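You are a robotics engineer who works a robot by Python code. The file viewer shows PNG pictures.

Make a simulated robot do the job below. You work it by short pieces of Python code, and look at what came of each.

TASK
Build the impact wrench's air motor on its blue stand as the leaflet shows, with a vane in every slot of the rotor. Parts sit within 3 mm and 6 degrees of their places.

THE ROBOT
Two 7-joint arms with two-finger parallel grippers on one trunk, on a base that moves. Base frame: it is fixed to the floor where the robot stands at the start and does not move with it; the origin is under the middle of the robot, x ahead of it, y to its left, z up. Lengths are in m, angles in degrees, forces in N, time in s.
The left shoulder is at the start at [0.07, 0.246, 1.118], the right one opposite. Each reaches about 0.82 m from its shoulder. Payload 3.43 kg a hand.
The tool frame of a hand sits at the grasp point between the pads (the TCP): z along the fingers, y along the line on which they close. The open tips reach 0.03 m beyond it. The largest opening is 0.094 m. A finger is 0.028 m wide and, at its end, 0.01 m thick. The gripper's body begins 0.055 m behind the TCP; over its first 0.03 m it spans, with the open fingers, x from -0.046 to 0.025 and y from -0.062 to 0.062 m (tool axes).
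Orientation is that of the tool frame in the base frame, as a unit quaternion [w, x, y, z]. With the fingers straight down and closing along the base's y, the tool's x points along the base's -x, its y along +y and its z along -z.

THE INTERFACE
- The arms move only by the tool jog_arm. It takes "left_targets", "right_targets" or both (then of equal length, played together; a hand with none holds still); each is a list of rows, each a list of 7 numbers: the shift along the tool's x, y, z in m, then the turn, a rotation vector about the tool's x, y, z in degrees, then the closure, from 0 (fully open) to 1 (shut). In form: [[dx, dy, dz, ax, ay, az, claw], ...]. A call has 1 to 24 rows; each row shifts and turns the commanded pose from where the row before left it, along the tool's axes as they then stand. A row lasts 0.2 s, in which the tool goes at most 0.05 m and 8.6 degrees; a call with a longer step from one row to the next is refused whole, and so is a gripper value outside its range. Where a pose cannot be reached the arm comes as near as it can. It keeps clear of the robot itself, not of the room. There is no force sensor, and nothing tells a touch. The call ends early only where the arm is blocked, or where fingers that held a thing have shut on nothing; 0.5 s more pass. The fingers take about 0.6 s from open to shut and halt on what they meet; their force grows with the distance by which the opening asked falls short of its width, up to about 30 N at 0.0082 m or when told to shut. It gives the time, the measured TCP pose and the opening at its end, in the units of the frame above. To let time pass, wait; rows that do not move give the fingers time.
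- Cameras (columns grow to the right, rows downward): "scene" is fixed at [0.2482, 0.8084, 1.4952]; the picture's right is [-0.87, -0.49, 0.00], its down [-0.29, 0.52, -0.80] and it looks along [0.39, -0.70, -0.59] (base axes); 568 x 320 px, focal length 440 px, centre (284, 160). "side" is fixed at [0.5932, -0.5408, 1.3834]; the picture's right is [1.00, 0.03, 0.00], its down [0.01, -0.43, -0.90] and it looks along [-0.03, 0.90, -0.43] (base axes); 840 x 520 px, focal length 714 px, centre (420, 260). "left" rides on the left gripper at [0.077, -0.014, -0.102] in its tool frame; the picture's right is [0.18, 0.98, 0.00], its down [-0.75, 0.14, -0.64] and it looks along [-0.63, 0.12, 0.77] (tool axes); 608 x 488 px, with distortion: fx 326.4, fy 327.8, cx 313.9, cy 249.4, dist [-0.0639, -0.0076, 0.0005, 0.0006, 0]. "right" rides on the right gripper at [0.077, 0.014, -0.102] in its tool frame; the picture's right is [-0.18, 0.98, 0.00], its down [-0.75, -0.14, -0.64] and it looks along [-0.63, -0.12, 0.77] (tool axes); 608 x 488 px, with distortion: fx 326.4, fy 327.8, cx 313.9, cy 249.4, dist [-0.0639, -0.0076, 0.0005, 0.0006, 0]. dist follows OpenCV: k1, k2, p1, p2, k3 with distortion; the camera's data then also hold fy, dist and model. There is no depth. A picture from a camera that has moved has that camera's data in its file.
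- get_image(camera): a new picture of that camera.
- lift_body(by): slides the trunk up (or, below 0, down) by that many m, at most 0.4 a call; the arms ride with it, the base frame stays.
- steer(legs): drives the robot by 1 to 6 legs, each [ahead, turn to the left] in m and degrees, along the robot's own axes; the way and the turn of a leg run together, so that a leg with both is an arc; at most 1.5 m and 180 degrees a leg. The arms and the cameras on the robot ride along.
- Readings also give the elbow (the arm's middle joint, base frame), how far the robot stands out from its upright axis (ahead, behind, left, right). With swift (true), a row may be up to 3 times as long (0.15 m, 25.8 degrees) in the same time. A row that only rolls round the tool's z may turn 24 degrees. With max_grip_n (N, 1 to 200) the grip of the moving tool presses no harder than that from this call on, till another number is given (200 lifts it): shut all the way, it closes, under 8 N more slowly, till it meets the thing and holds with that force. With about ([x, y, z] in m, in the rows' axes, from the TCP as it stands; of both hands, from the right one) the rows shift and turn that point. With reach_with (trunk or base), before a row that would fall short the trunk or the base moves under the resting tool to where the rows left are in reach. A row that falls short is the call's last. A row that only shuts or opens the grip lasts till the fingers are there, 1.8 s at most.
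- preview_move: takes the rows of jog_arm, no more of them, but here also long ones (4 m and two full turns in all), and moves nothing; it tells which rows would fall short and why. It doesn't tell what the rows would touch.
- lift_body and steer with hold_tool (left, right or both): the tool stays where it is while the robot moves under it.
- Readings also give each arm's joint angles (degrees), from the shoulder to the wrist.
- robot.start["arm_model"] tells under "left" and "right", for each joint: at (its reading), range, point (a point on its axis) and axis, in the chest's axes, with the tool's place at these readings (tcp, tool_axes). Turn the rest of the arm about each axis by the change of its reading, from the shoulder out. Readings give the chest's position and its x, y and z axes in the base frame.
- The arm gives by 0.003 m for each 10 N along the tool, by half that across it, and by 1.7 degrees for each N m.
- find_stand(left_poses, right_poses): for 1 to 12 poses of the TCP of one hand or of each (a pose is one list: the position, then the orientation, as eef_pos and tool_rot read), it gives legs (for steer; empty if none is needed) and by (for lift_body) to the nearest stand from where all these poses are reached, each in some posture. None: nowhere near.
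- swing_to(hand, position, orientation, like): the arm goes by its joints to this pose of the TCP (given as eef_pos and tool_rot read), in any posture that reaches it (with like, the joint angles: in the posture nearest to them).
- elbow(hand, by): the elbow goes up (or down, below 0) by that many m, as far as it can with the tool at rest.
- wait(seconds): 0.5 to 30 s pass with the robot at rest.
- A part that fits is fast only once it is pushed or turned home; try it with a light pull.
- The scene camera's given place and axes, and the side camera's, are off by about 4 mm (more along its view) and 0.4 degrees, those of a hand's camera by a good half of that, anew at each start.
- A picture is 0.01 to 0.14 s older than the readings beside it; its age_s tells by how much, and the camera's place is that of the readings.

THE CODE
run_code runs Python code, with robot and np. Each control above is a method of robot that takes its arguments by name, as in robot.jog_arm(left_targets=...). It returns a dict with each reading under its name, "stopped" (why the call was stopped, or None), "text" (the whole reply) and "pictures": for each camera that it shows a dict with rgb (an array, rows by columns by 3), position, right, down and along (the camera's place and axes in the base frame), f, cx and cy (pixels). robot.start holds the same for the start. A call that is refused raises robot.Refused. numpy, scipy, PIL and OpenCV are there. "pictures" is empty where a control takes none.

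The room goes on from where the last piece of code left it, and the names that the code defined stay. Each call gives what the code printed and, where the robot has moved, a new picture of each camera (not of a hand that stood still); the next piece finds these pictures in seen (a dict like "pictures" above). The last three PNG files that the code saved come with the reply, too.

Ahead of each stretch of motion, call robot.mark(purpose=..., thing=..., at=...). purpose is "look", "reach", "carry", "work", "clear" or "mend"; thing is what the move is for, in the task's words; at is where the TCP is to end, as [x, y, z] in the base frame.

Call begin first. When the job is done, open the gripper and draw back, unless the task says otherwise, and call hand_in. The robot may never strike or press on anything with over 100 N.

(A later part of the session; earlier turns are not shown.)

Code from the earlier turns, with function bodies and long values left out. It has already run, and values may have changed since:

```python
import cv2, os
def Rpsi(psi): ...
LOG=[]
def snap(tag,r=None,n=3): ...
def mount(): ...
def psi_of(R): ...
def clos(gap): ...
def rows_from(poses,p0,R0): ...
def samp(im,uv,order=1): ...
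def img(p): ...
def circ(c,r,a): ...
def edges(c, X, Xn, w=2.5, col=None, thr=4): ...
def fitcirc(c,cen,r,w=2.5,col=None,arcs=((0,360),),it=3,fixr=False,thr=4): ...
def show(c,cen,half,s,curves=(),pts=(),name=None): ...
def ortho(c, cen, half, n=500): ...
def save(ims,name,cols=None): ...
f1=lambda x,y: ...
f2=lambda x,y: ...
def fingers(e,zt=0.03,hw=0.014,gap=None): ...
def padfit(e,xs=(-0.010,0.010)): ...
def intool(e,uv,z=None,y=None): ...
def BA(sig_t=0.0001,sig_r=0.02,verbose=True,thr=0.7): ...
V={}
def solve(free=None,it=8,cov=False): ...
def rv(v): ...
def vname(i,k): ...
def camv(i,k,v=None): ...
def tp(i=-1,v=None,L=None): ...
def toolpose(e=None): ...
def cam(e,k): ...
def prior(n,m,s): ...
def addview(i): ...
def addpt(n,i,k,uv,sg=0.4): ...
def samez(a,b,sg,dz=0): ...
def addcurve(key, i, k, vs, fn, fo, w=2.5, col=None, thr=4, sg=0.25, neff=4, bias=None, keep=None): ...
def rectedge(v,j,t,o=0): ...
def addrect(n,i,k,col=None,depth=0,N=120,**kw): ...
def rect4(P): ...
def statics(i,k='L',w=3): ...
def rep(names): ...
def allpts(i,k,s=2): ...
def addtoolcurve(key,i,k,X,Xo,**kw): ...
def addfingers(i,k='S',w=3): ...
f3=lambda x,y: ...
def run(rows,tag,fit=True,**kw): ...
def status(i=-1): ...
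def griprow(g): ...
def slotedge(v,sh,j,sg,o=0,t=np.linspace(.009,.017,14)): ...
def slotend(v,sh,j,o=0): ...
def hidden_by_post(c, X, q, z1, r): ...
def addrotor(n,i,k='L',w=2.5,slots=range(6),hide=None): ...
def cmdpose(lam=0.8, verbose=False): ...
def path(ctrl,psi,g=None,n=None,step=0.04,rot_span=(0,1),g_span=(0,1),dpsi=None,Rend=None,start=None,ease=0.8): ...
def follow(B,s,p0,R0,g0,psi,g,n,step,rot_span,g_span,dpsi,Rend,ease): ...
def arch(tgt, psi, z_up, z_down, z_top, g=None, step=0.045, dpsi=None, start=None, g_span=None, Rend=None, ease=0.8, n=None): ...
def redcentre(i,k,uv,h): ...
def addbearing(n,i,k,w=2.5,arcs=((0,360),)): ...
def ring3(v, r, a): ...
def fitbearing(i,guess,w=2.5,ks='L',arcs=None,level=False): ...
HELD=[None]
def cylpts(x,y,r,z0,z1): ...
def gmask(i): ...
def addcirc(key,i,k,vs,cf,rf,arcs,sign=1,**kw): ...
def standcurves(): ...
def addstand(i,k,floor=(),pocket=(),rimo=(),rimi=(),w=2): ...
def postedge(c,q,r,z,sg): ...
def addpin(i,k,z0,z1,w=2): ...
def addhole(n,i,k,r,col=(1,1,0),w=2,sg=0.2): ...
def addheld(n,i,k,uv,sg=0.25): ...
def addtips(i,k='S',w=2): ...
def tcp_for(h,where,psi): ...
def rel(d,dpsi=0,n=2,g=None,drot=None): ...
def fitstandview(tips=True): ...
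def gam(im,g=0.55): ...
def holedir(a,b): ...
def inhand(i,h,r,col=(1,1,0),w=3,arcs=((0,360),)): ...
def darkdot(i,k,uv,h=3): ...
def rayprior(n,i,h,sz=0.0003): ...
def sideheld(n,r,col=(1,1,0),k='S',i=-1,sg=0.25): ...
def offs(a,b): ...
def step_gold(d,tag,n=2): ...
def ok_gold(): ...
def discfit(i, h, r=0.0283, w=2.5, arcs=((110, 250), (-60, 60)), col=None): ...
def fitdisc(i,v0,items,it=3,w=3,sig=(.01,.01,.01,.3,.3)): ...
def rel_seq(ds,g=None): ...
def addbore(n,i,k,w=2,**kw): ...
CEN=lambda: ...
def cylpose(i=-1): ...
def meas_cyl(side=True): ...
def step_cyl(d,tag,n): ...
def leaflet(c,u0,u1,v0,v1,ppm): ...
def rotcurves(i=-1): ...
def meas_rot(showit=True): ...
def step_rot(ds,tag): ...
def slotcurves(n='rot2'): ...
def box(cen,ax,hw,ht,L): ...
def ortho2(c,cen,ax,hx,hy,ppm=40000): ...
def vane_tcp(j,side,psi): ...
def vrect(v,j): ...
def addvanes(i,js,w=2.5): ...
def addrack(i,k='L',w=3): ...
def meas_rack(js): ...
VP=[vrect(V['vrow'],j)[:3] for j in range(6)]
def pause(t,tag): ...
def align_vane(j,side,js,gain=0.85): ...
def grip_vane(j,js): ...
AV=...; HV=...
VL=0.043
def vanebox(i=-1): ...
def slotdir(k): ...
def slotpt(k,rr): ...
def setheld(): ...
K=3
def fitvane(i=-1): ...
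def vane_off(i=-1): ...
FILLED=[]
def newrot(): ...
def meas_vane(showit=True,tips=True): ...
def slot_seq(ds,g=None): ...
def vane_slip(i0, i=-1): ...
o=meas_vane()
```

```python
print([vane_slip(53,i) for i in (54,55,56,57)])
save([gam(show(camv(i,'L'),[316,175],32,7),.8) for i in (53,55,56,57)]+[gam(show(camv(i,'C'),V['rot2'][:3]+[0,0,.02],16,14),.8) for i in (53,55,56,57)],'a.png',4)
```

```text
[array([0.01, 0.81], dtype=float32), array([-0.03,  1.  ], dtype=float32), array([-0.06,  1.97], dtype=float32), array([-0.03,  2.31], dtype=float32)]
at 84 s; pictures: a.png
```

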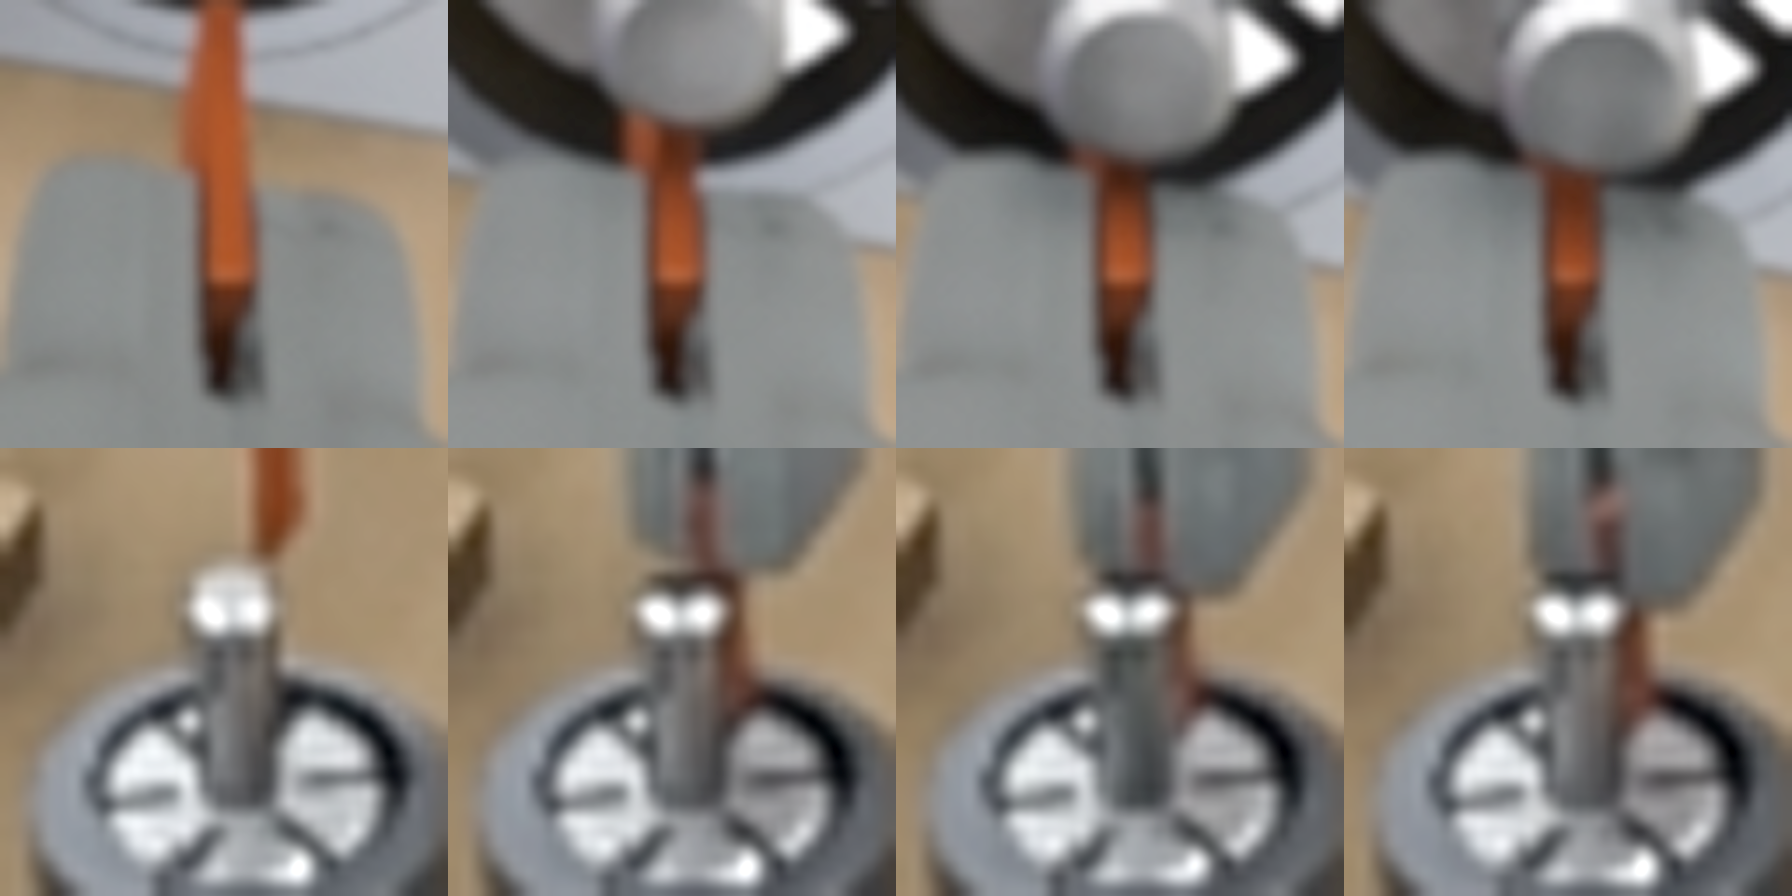

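```python
r=run(slot_seq([[0,0.1,z] for z in(-3,-9,-16,-20.5)]),'vane deep'); LOG[-1]['contact']=True; o=meas_vane()
if o[2]<-21:
    robot.mark(purpose="clear",thing="vane 1",at=[float(x) for x in tp()[0]])
    HELD[0]=None; r=run(griprow(clos(0.014)),'vane released'); o=meas_vane()
save([gam(show(camv(-1,'L'),V['rot2'][:3],55,8),.8),show(camv(-1,'S'),V['rot2'][:3]+[0,0,.015],29,15)],'a.png')
```

```text
aim [614.27 249.79 999.63] psi 98.42 [-0.06  0.01]
58 vane deep est [612.83 250.85 999.89] psi 98.40 tilt [0.02 0.01]
   stopped None t 85.1 read [0.6121, 0.2503, 1.0004] gap 0.002 q [153.2, 16.6, -14.7, 110.6, 0.0, -45.9, -66.2] chest z 1.1968
58 vane deep est [612.84 250.87 999.9 ] psi 98.41 tilt [0.02 0.  ]
   rotor moved [-0.6  -0.02] turned -0.68 to 97.85 N 142 sd [0.05 0.04 0.05 2.78]
vane r 12.75 t -0.45 z -23.60 yaw 0.55 lean [0.02 0.02]
aim [612.84 250.87 999.9 ] psi 98.41 [0.02 0.  ]
59 vane released est [612.85 250.96 999.69] psi 98.39 tilt [0.03 0.04]
   stopped None t 85.7 read [0.6121, 0.2504, 1.0002] gap 0.0144 q [153.1, 16.6, -14.7, 110.6, 0.0, -45.9, -66.3] chest z 1.1968
59 vane released est [612.88 251.02 999.74] psi 98.40 tilt [0.02 0.03]
   rotor moved [0.03 0.02] turned 0.07 to 97.93 N 141 sd [0.05 0.05 0.05 2.82]
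vane r 12.60 t -0.44 z -23.75 yaw 0.48 lean [-0.    0.02]
at 86 s; pictures: scene, left, side, a.png
```

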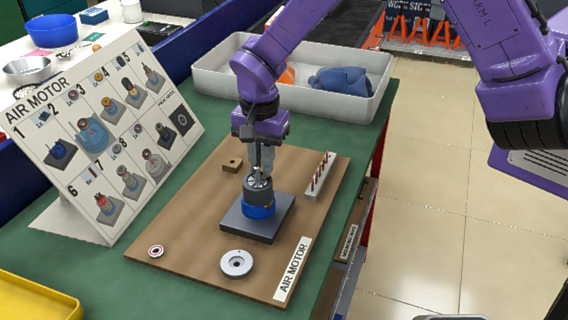

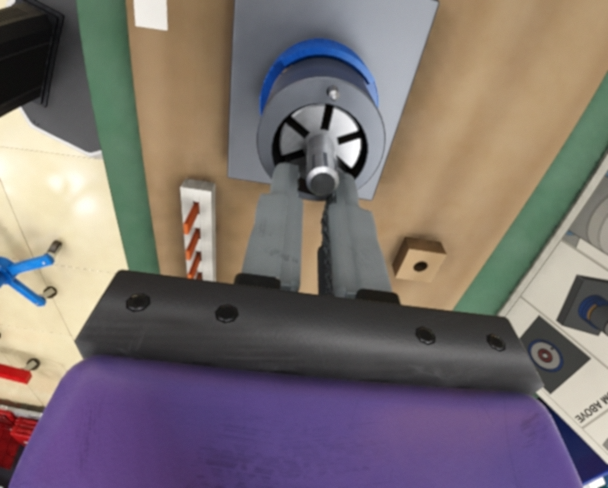

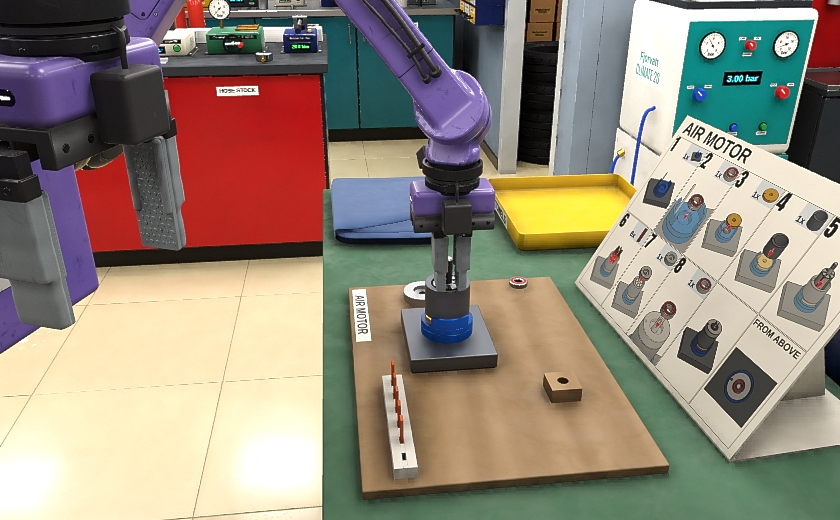

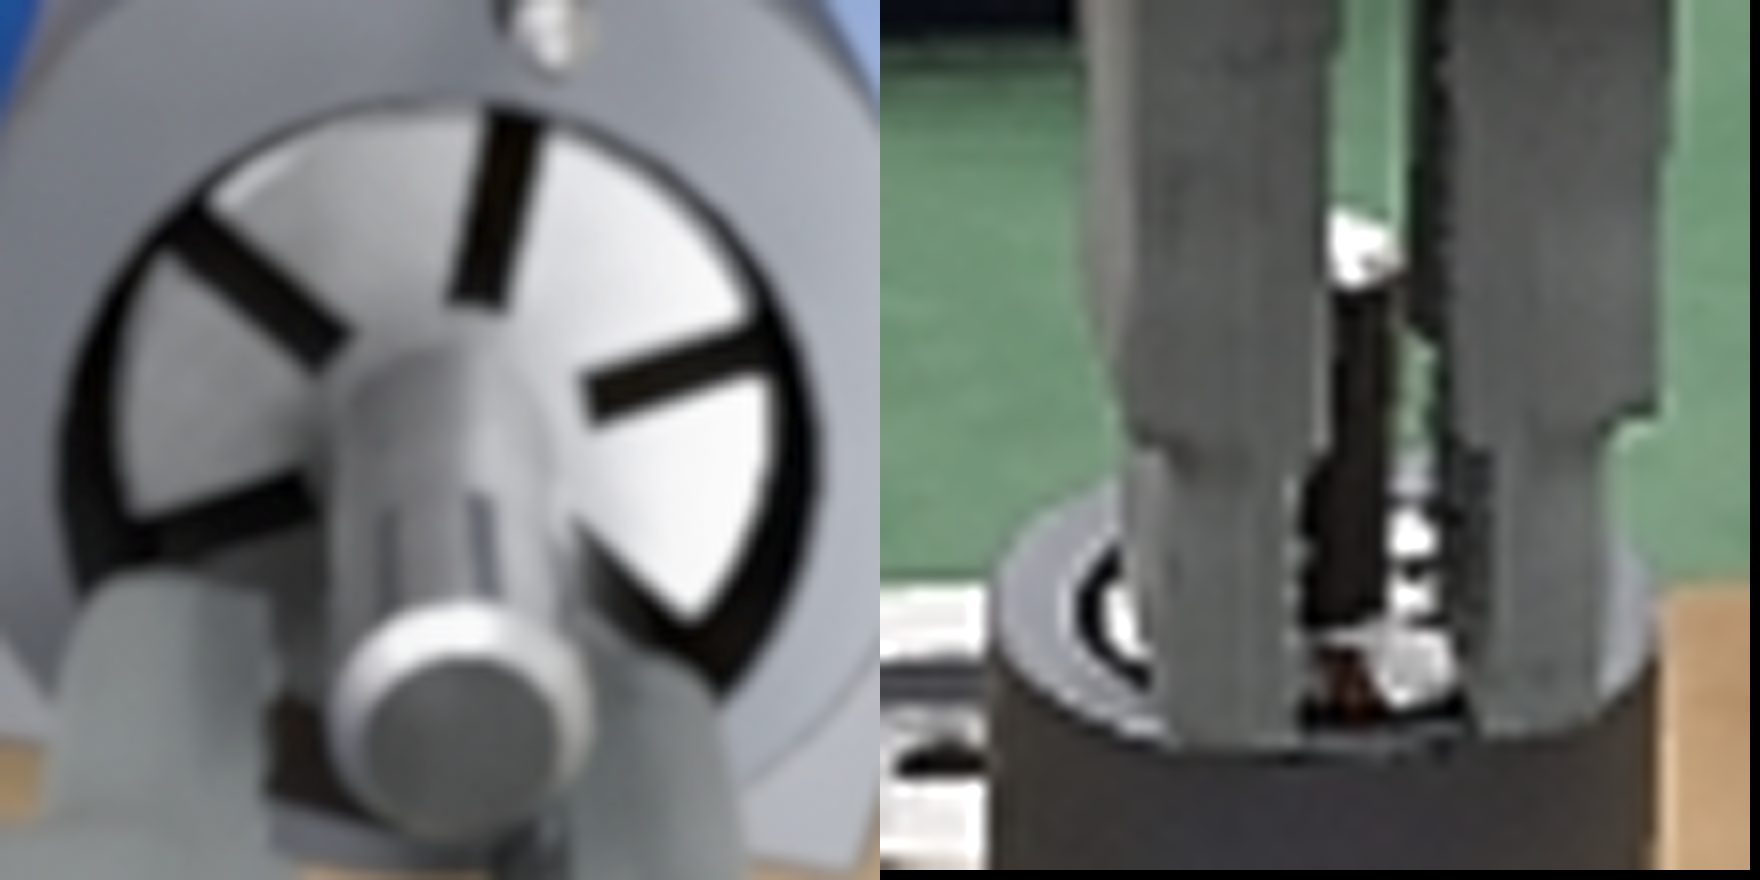

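```python
FILLED.append(3); LEFT=[0,1,2,3,4]
def fetch(j,side,psi,name,z_up,z_top,dpsi=None):
    global HV,AV
    tgt=vane_tcp(j,side,psi); robot.mark(purpose="reach",thing=name,at=[float(x) for x in tgt])
    rows=arch(tgt,psi,z_up,0.965,z_top,g=clos(0.020),step=0.045,ease=1,dpsi=dpsi)
    if len(rows)>24: run(rows[:len(rows)//2],'on the way',fit=False); LOG[-1]['contact']=True; rows=rows[len(rows)//2:]
    r=run(rows,'at vane %d'%j); meas_rack(LEFT); p,R=tp(); h=R.T@(VP[j]-p); print('vane in tool',(h*1e3).round(2))
    good=lambda h:0.0085<side*h[0]<0.0108 and abs(h[1])<0.0011 and 0.014<h[2]<0.019
    for it in range(2):
        if not good(h): h=align_vane(j,side,LEFT,0.75)
    if not good(h): return False
    LEFT.remove(j); HV,AV=grip_vane(j,LEFT); HV[1]=-0.00007; AV[1]=0; setheld(); return LOG[-1]['r']['left_finger_gap']>0.001
ok=fetch(4,1,98.4,'vane 2',1.003,1.018); print(ok)
save([gam(show(camv(-1,'L'),VP[4],55,8),.8),show(camv(-1,'C'),V['rot2'][:3],22,20)],'a.png')
```

```text
aim [561.52  52.07 931.56] psi 98.40 [ 0.03 -0.01]
60 at vane 4 est [564.37  52.47 929.81] psi 98.44 tilt [-0.34  0.05]
   stopped None t 88.2 read [0.5651, 0.0528, 0.9291] gap 0.0202 q [141.1, -5.8, 7.0, 112.8, 8.7, -32.6, -49.6] chest z 1.1965
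60 at vane 4 est [564.11  52.79 929.73] psi 98.44 tilt [-0.21 -0.01]
vane in tool [ 8.03 -2.3  16.03]
aim [562.57  51.45 930.09] psi 98.44 [-0.21 -0.01]
61 align vane 4 est [562.66  51.6  930.61] psi 98.46 tilt [-0.24  0.15]
   stopped None t 88.8 read [0.5621, 0.0519, 0.9306] gap 0.0202 q [141.4, -6.0, 7.2, 113.1, 8.7, -32.5, -49.5] chest z 1.1965
61 align vane 4 est [562.42  52.22 930.84] psi 98.45 tilt [-0.11  0.08]
vane in tool [ 8.32 -0.56 17.14]
aim [562.13  51.28 930.36] psi 98.45 [-0.11  0.08]
62 align vane 4 est [563.08  49.99 930.95] psi 98.43 tilt [-0.31  0.06]
   stopped None t 89.5 read [0.5619, 0.0501, 0.9308] gap 0.0202 q [141.3, -6.2, 7.3, 112.9, 8.8, -32.7, -49.2] chest z 1.1965
62 align vane 4 est [562.77  50.24 930.66] psi 98.41 tilt [-0.18 -0.01]
vane in tool [10.36 -0.61 16.96]
aim [562.77  50.24 930.66] psi 98.41 [-0.18 -0.01]
63 grip vane 4 est [562.88  50.82 930.93] psi 98.40 tilt [-0.21 -0.08]
   stopped None t 90.8 read [0.5628, 0.0501, 0.9318] gap 0.0023 q [141.3, -6.0, 7.3, 113.1, 8.7, -32.4, -49.4] chest z 1.1965
63 grip vane 4 est [562.62  50.81 930.46] psi 98.40 tilt [-0.1  -0.15]
vane in tool [ 9.82 -0.56 16.72]
True
at 91 s; pictures: scene, left, side, a.png
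```

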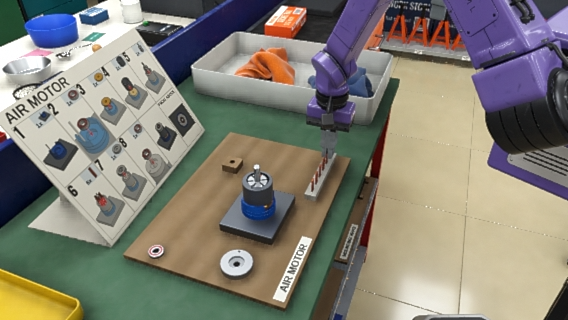

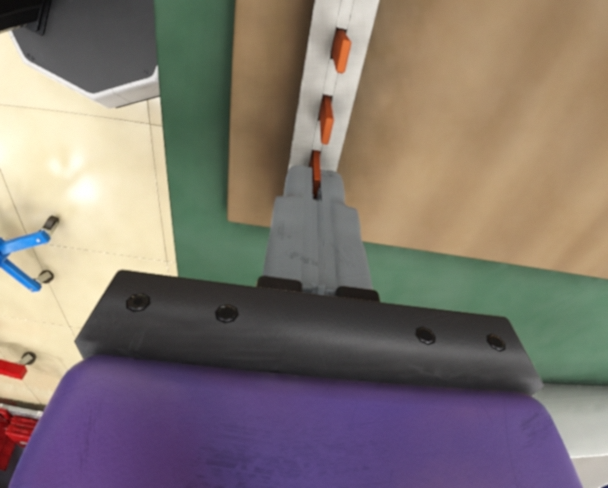

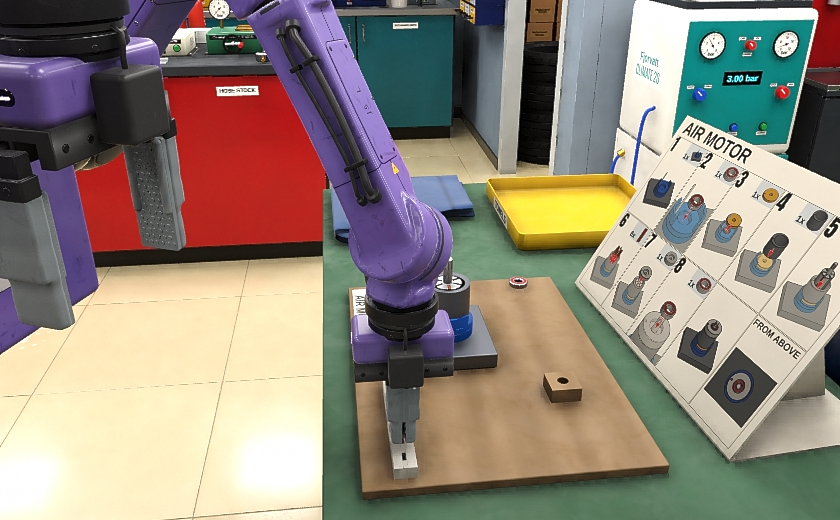

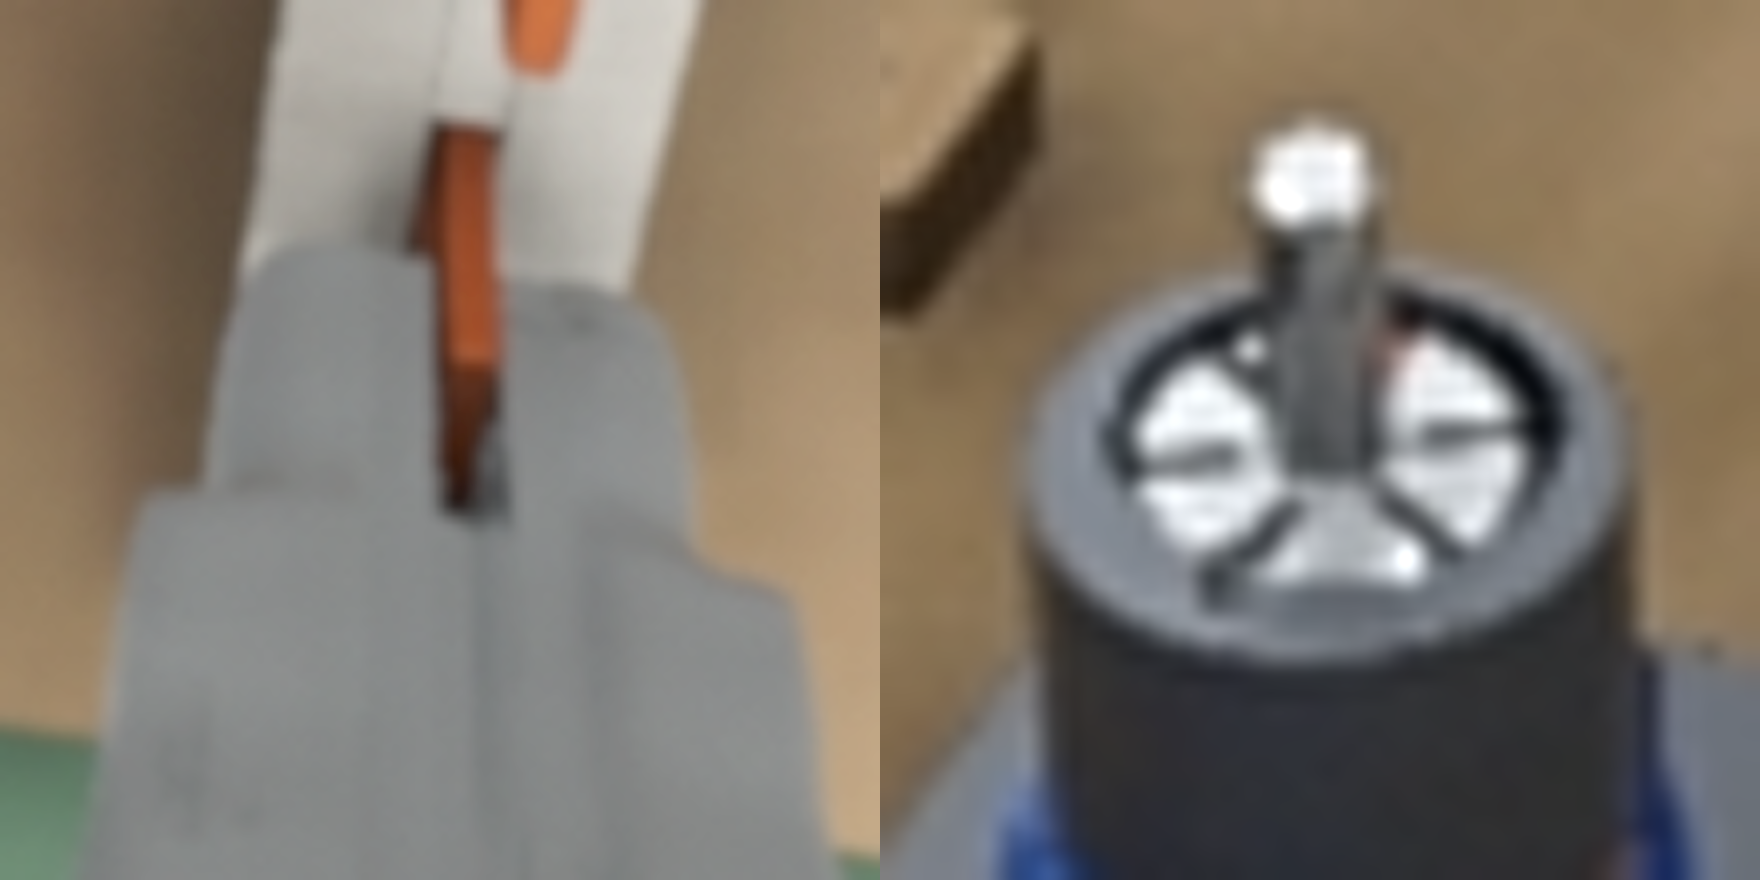

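```python
def addrect(n,i,k,col=None,depth=0,N=120,**kw):
    t=np.linspace(-.97,.97,N) if n=='board' else np.linspace(-.85,.85,N//2)
    def keep(c,X,u,nn):
        d=((c.proj(X-[0,0,depth])-u)*nn).sum(1); return ((d<0.2)|(d>3.5))&~hidden_by_post(c,X,V['stand'],ZTOP[0],.037)
    return [int(addcurve((n,j),i,k,[n],lambda v,j=j:rectedge(v,j,t),lambda v,j=j:rectedge(v,j,t,.001),col=col,keep=keep,bias='b'+n+k,**kw)) for j in range(4)]
ZTOP=[0.966]
def carry_vane(k,side,name,rr,h=0.028,dpsi=None,z_top=1.065):
    global K,RT
    K=k; RT=rr; psi=(np.degrees(V['rot2'][3])+60*k+(180 if side>0 else 0))%360; R1=Rpsi(psi)@rv([0,-AV[0],0])
    tgt=slotpt(K,rr*1e-3+0.0004)+[0,0,h]-R1@(HV+AV*VL)
    robot.mark(purpose="carry",thing=name,at=[float(x) for x in tgt-[0,0,h+.023]])
    rows=arch(tgt,psi,0.98,max(tgt[2],1.05),z_top,step=0.045,ease=1,Rend=R1,dpsi=dpsi)
    r=run(rows,'vane over slot'); return meas_vane()
def lower_vane(o,z=2.2):
    dr=(RT-o[0])*.55; dt=-o[1]*.55; dz=z-o[2]
    r=run(slot_seq([[dr,dt,dz*f] for f in(.2,.55,.85,1)]),'vane at slot'); return meas_vane()
o=carry_vane(2,1,'vane 2',14.0); ym,xo=fitvane()
o=lower_vane(o)
```

```text
aim [ 591.97  258.63 1051.45] psi 37.91 [-0.1  -0.21]
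64 vane over slot est [ 592.46  255.41 1052.83] psi 38.01 tilt [-0.25 -0.39]
   stopped None t 93.9 read [0.5929, 0.2548, 1.0516] gap 0.0023 q [168.0, 32.0, -9.7, 114.6, -19.9, -61.4, -104.3] chest z 1.1968
64 vane over slot est [ 592.46  255.41 1052.83] psi 38.01 tilt [-0.25 -0.39]
   rotor moved [ 0.02 -0.02] turned -0.09 to 97.84 N 158 sd [0.06 0.05 0.05 3.27]
vane r 15.09 t 2.76 z 28.89 yaw 0.18 lean [0.3  0.15]
vane y -1.54..1.50 mid -0.02; end x off 0.48
aim [ 591.95  256.87 1026.14] psi 38.01 [-0.25 -0.39]
65 vane at slot est [ 590.23  258.41 1027.6 ] psi 37.61 tilt [ 0.18 -0.15]
   stopped None t 95.1 read [0.5895, 0.2598, 1.0275] gap 0.0023 q [165.3, 32.8, -10.4, 115.7, -23.6, -56.4, -105.1] chest z 1.1968
65 vane at slot est [ 590.23  258.41 1027.6 ] psi 37.61 tilt [ 0.18 -0.15]
   rotor moved [-0.23 -0.17] turned -0.07 to 97.76 N 157 sd [0.05 0.05 0.05 2.83]
vane r 14.23 t -0.80 z 3.74 yaw -0.15 lean [-0.18  0.23]
at 95 s; pictures: scene, left, side, a.png
```

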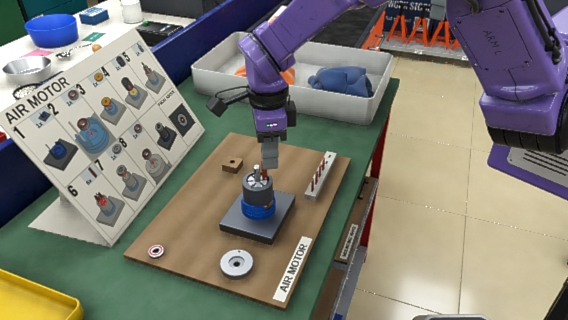

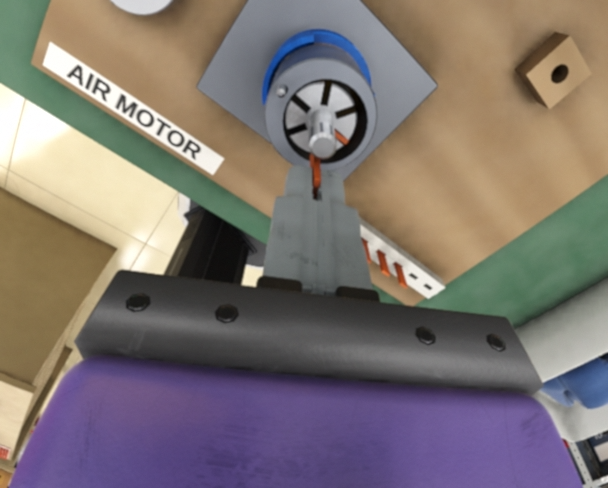

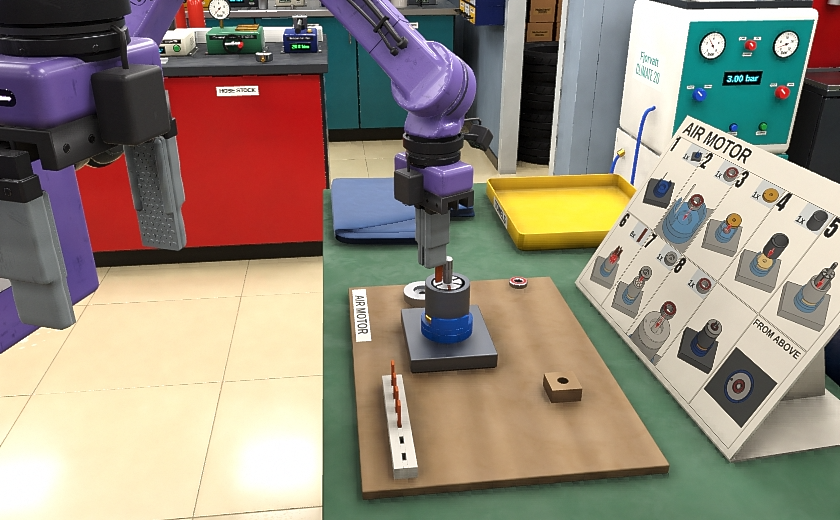

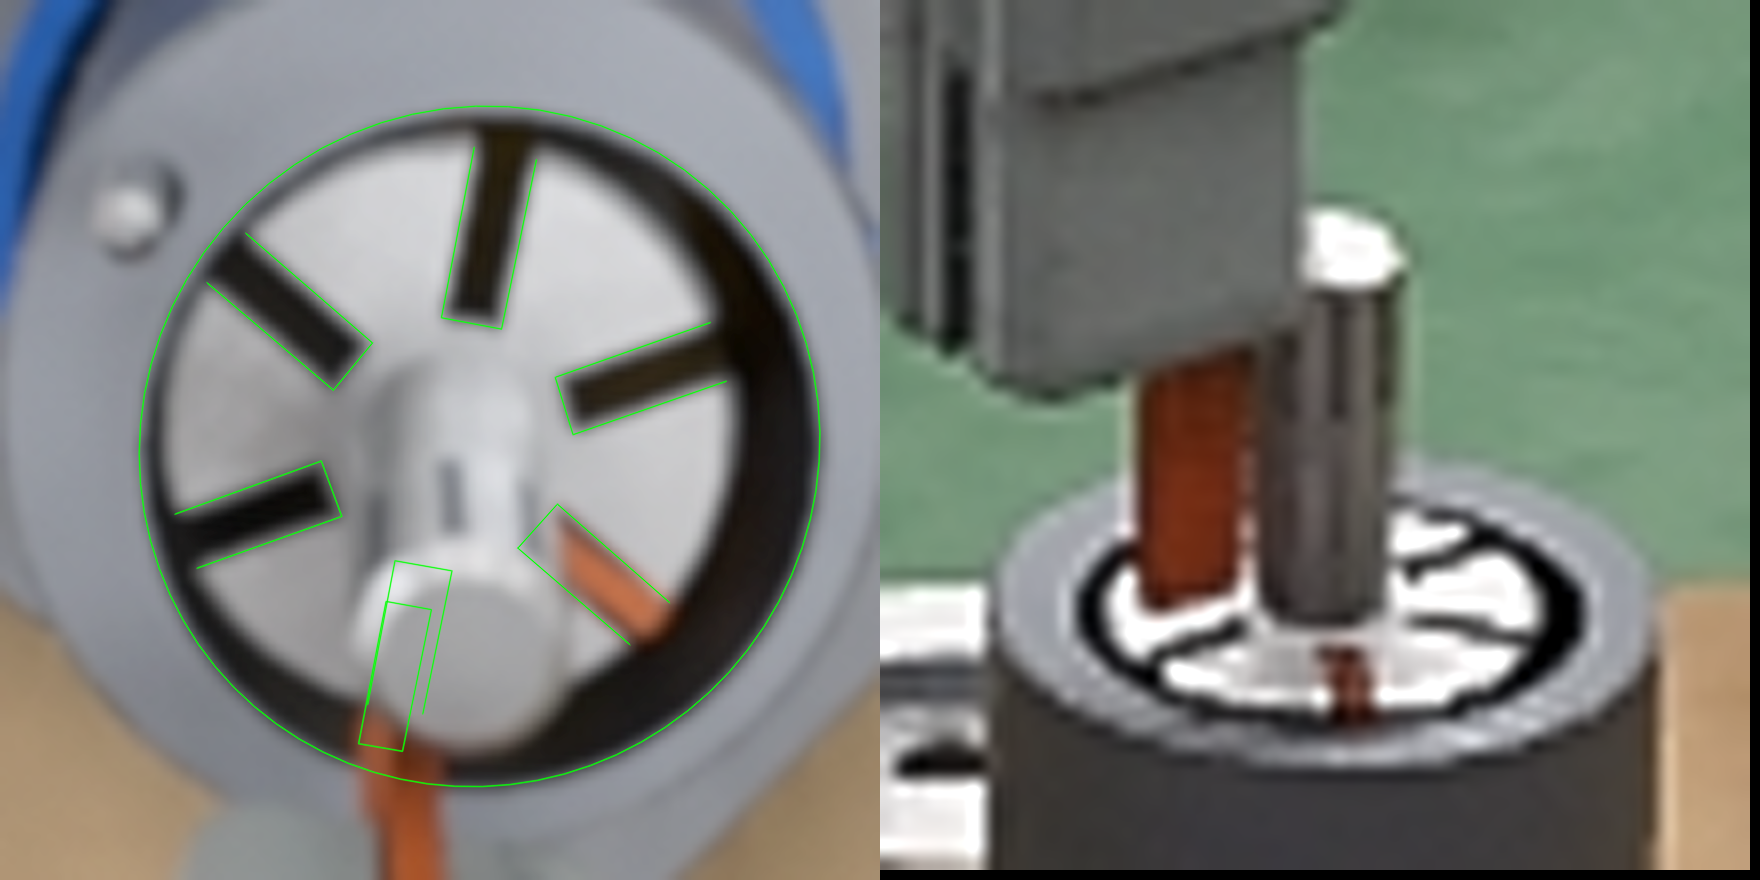

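```python
import inspect
dr=(RT+0.4-o[0])*.75; dt=-o[1]*.8
r=run(slot_seq([[dr,dt,-1.5],[dr,dt,-2.7],[dr,dt,-6.0]]),'vane feed'); LOG[-1]['contact']=True; o=meas_vane()
```

```text
aim [ 590.55  257.83 1021.6 ] psi 37.61 [ 0.18 -0.15]
66 vane feed est [ 590.41  257.96 1020.69] psi 37.59 tilt [ 0.19 -0.14]
   stopped None t 96.1 read [0.5903, 0.2577, 1.0206] gap 0.0023 q [164.3, 33.0, -10.4, 115.8, -24.5, -55.1, -105.1] chest z 1.1968
66 vane feed est [ 590.41  257.96 1020.69] psi 37.59 tilt [ 0.19 -0.14]
   rotor moved [0.14 0.  ] turned 0.06 to 97.82 N 157 sd [0.05 0.05 0.05 2.8 ]
vane r 14.46 t -0.42 z -3.18 yaw -0.24 lean [-0.19  0.23]
at 96 s; pictures: scene, left, side, a.png
```

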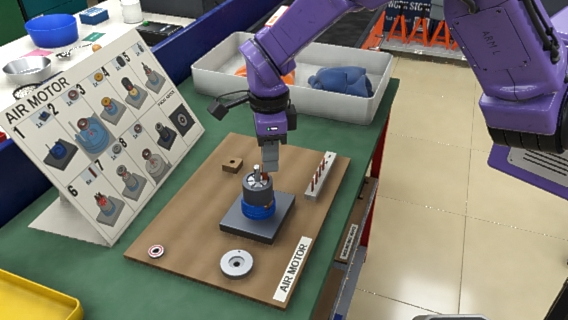

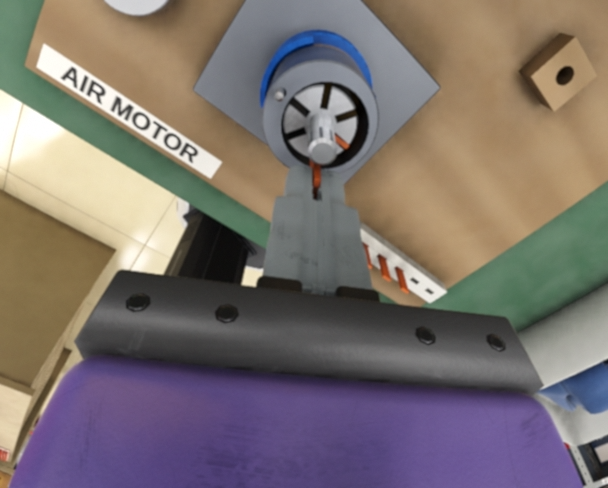

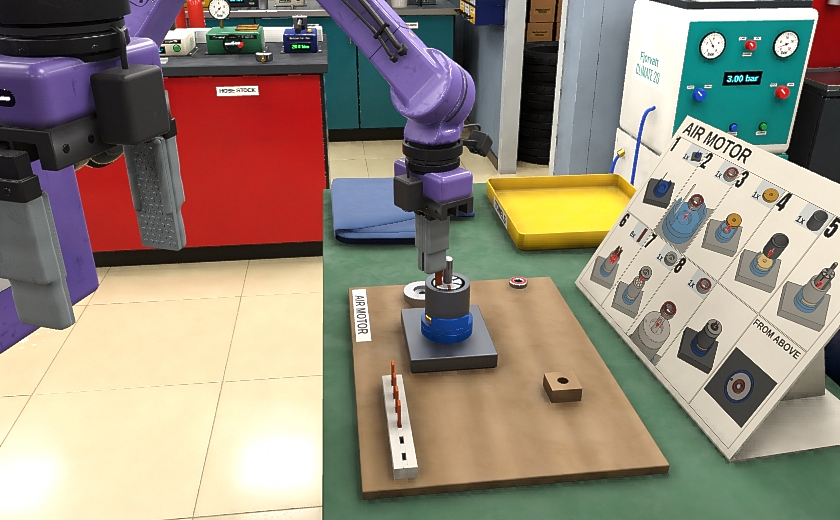

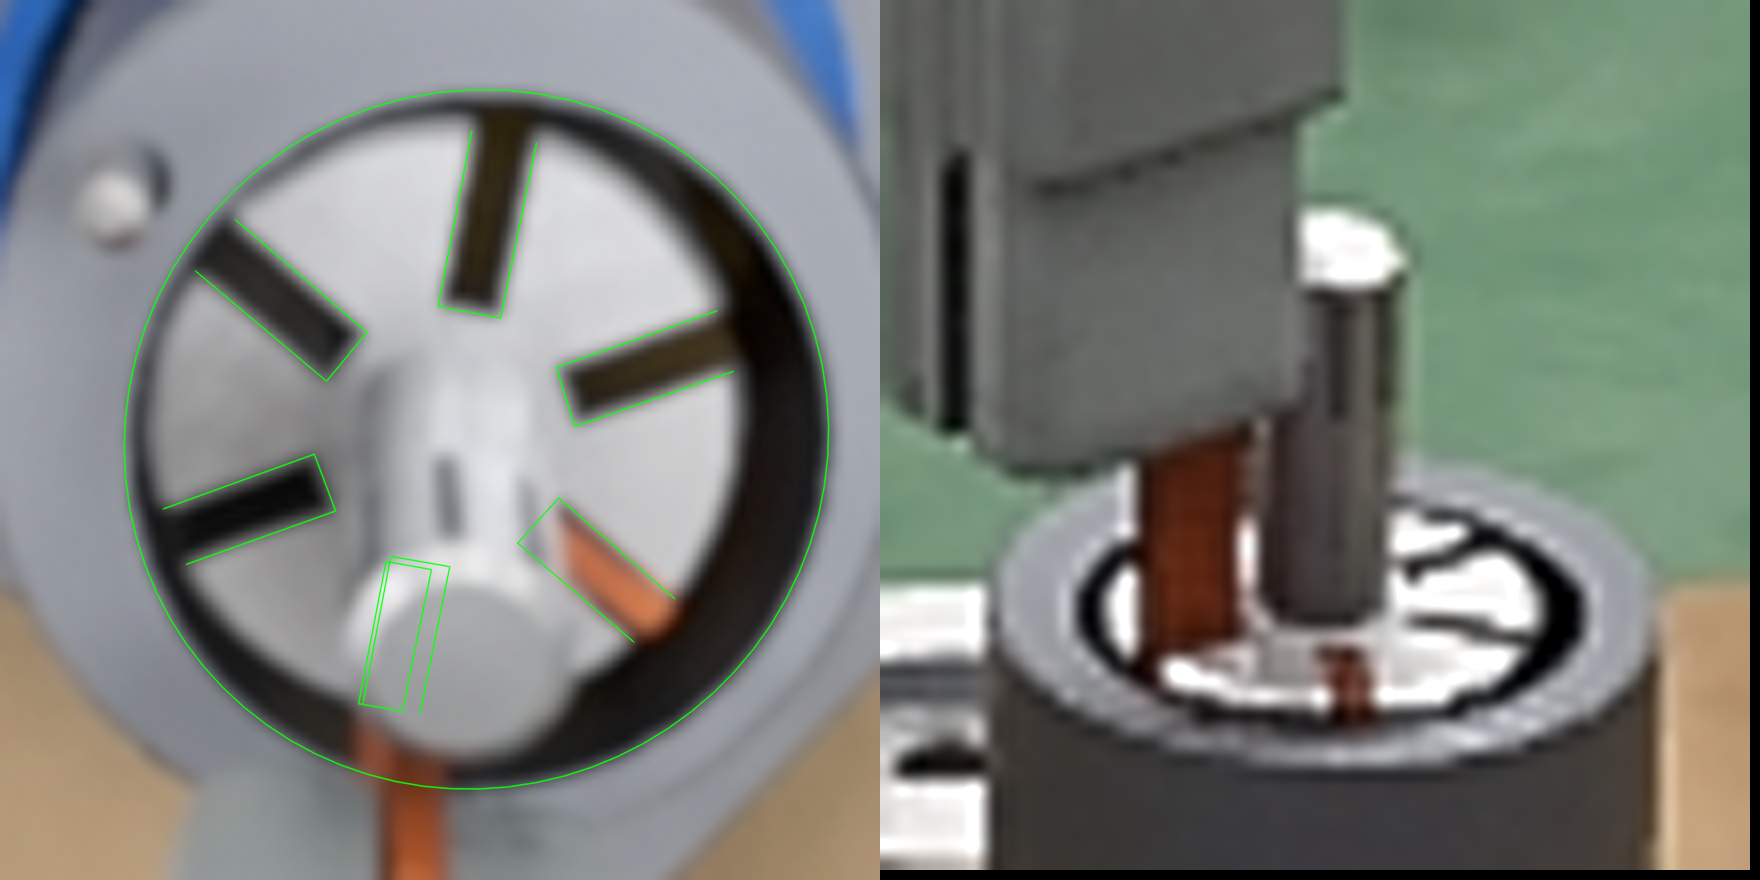

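```python
r=run(slot_seq([[0,0.25,z] for z in(-3,-9,-16,-20.3)]),'vane down'); LOG[-1]['contact']=True; o=meas_vane()
if o[2]<-22:
    robot.mark(purpose="clear",thing="second vane",at=[float(x) for x in tp()[0]])
    HELD[0]=None; r=run(griprow(clos(0.014)),'vane released'); LOG[-1]['contact']=True; FILLED.append(K); o=meas_vane()
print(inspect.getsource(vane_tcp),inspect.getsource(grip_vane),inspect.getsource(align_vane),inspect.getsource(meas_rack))
```

```text
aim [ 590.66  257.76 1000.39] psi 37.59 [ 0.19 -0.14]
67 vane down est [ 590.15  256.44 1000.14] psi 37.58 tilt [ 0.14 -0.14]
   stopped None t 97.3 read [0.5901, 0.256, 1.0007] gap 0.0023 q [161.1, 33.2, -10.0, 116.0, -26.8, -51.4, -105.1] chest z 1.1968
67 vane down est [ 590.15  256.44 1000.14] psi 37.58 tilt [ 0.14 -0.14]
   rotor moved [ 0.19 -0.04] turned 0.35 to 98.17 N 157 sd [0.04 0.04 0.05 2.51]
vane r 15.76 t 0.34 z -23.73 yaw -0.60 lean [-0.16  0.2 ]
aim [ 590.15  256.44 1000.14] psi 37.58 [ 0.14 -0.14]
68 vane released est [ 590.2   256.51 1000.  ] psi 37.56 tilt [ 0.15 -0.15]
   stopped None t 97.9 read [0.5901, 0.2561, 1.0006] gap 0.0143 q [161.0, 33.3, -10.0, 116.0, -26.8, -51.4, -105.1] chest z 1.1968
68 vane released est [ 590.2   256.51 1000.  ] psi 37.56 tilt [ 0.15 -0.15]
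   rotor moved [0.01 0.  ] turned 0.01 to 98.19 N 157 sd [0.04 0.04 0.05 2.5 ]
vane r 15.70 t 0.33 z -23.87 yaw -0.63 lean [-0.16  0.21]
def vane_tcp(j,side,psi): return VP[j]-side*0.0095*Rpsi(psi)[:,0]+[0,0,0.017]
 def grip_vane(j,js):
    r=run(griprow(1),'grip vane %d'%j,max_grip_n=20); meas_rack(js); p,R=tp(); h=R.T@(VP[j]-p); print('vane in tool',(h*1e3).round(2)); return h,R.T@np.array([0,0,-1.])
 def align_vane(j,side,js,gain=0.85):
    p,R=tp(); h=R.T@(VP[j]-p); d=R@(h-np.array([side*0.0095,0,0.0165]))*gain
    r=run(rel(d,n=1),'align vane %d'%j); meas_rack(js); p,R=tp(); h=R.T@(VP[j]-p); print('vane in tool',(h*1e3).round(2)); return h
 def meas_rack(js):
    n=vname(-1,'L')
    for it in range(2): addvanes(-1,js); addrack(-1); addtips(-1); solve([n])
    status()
at 98 s; pictures: scene, left, side, a.png
```

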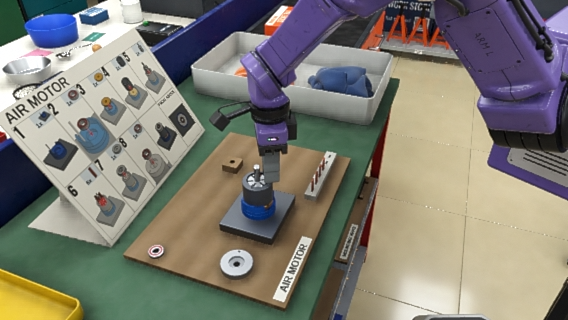

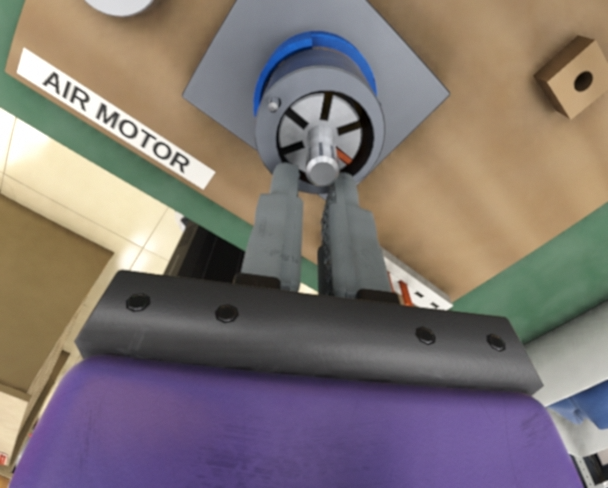

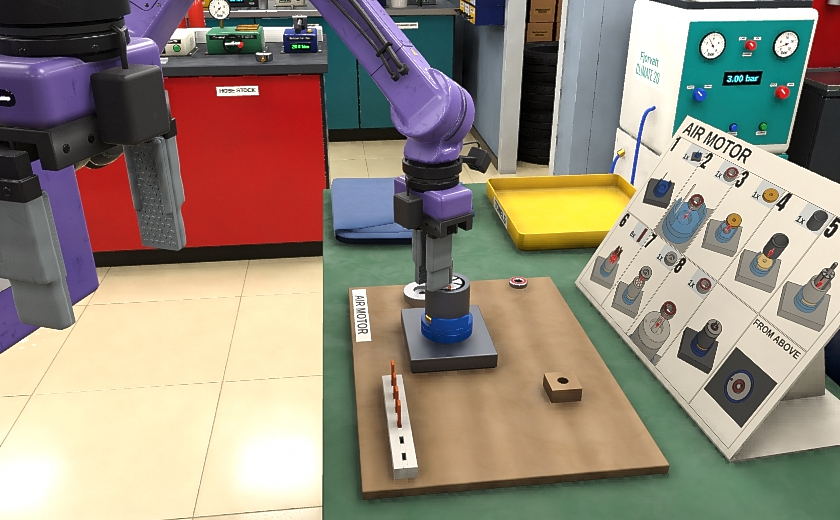

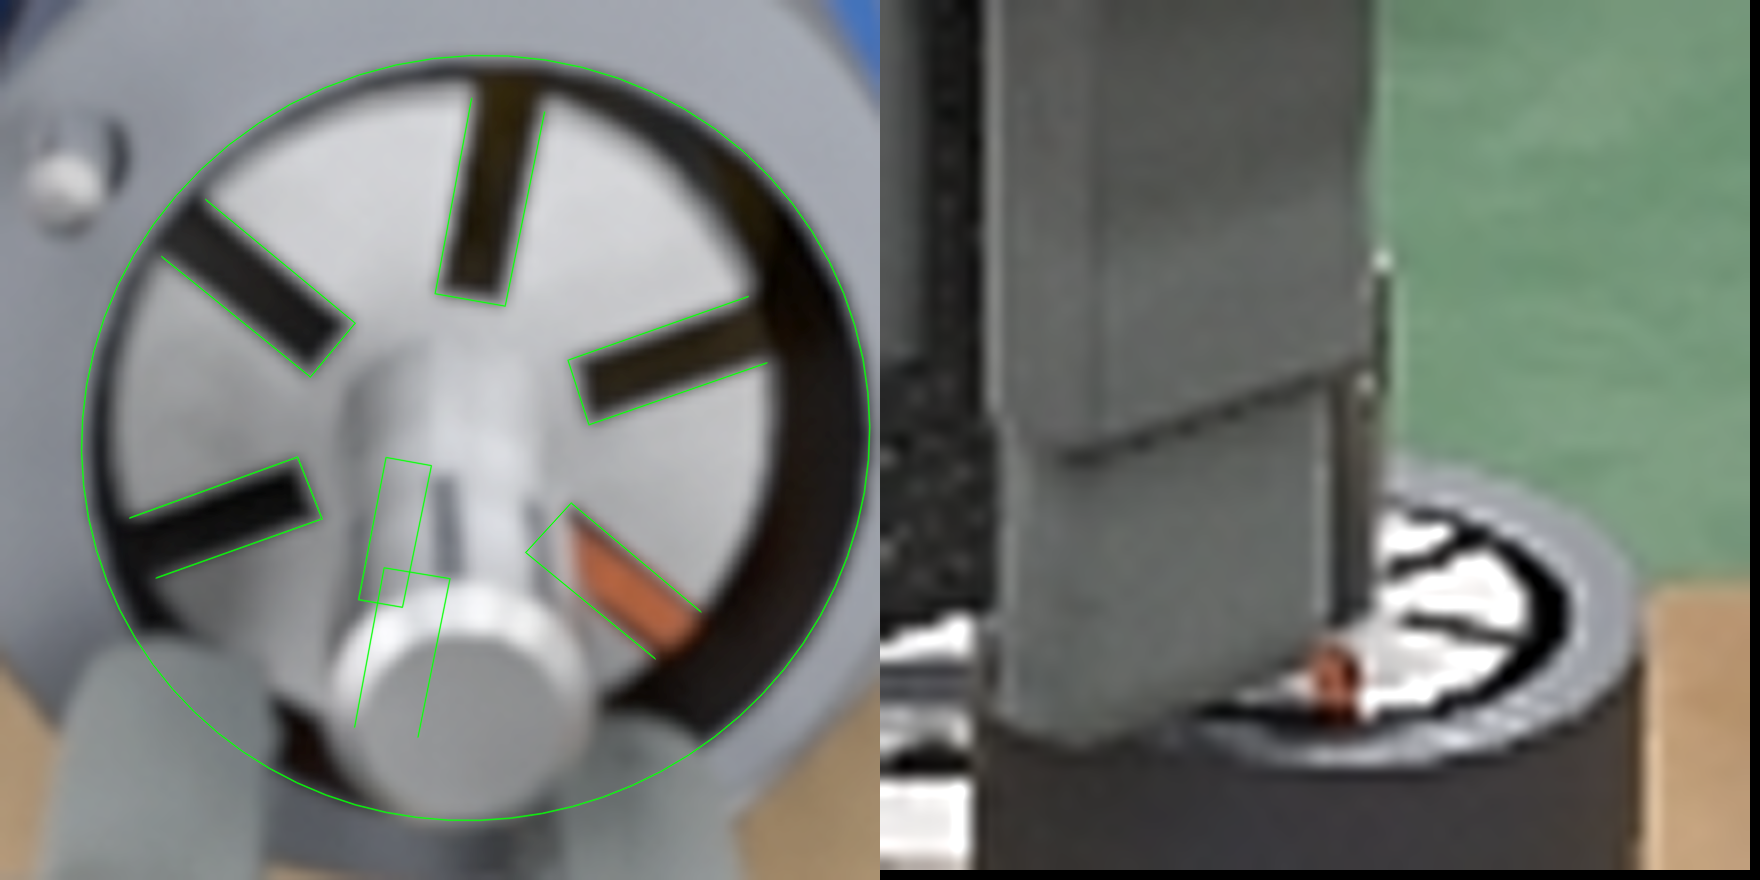

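```python
ok=fetch(3,+1,98.4,"third vane",1.006,1.02); print(ok,HV,AV)
save([gam(show(camv(-1,'L'),VP[3],55,8,vanebox()),.8),show(camv(-1,'S'),V['rot2'][:3]+[0,0,.01],29,15)],'a.png')
```

```text
aim [556.29  75.41 931.07] psi 98.09 [0.22 0.  ]
69 at vane 3 est [557.22  77.   931.34] psi 98.26 tilt [0.01 0.09]
   stopped None t 100.9 read [0.5566, 0.0767, 0.9309] gap 0.0201 q [142.7, -1.7, 5.9, 116.7, 2.4, -30.2, -48.7] chest z 1.1968
69 at vane 3 est [557.    77.15 931.11] psi 98.27 tilt [0.11 0.05]
vane in tool [ 8.85  1.02 17.4 ]
aim [557.    77.15 931.11] psi 98.27 [0.11 0.05]
70 grip vane 3 est [557.65  77.19 931.16] psi 98.29 tilt [0.31 0.  ]
   stopped None t 102.2 read [0.5571, 0.0765, 0.9307] gap 0.0023 q [142.7, -1.9, 5.9, 116.7, 2.3, -29.9, -48.6] chest z 1.1968
70 grip vane 3 est [557.54  76.99 930.82] psi 98.30 tilt [ 0.36 -0.01]
vane in tool [ 9.11  0.44 17.1 ]
True [ 0.0091 -0.0001  0.0171] [0.001 0.    1.   ]
at 102 s; pictures: scene, left, side, a.png
```

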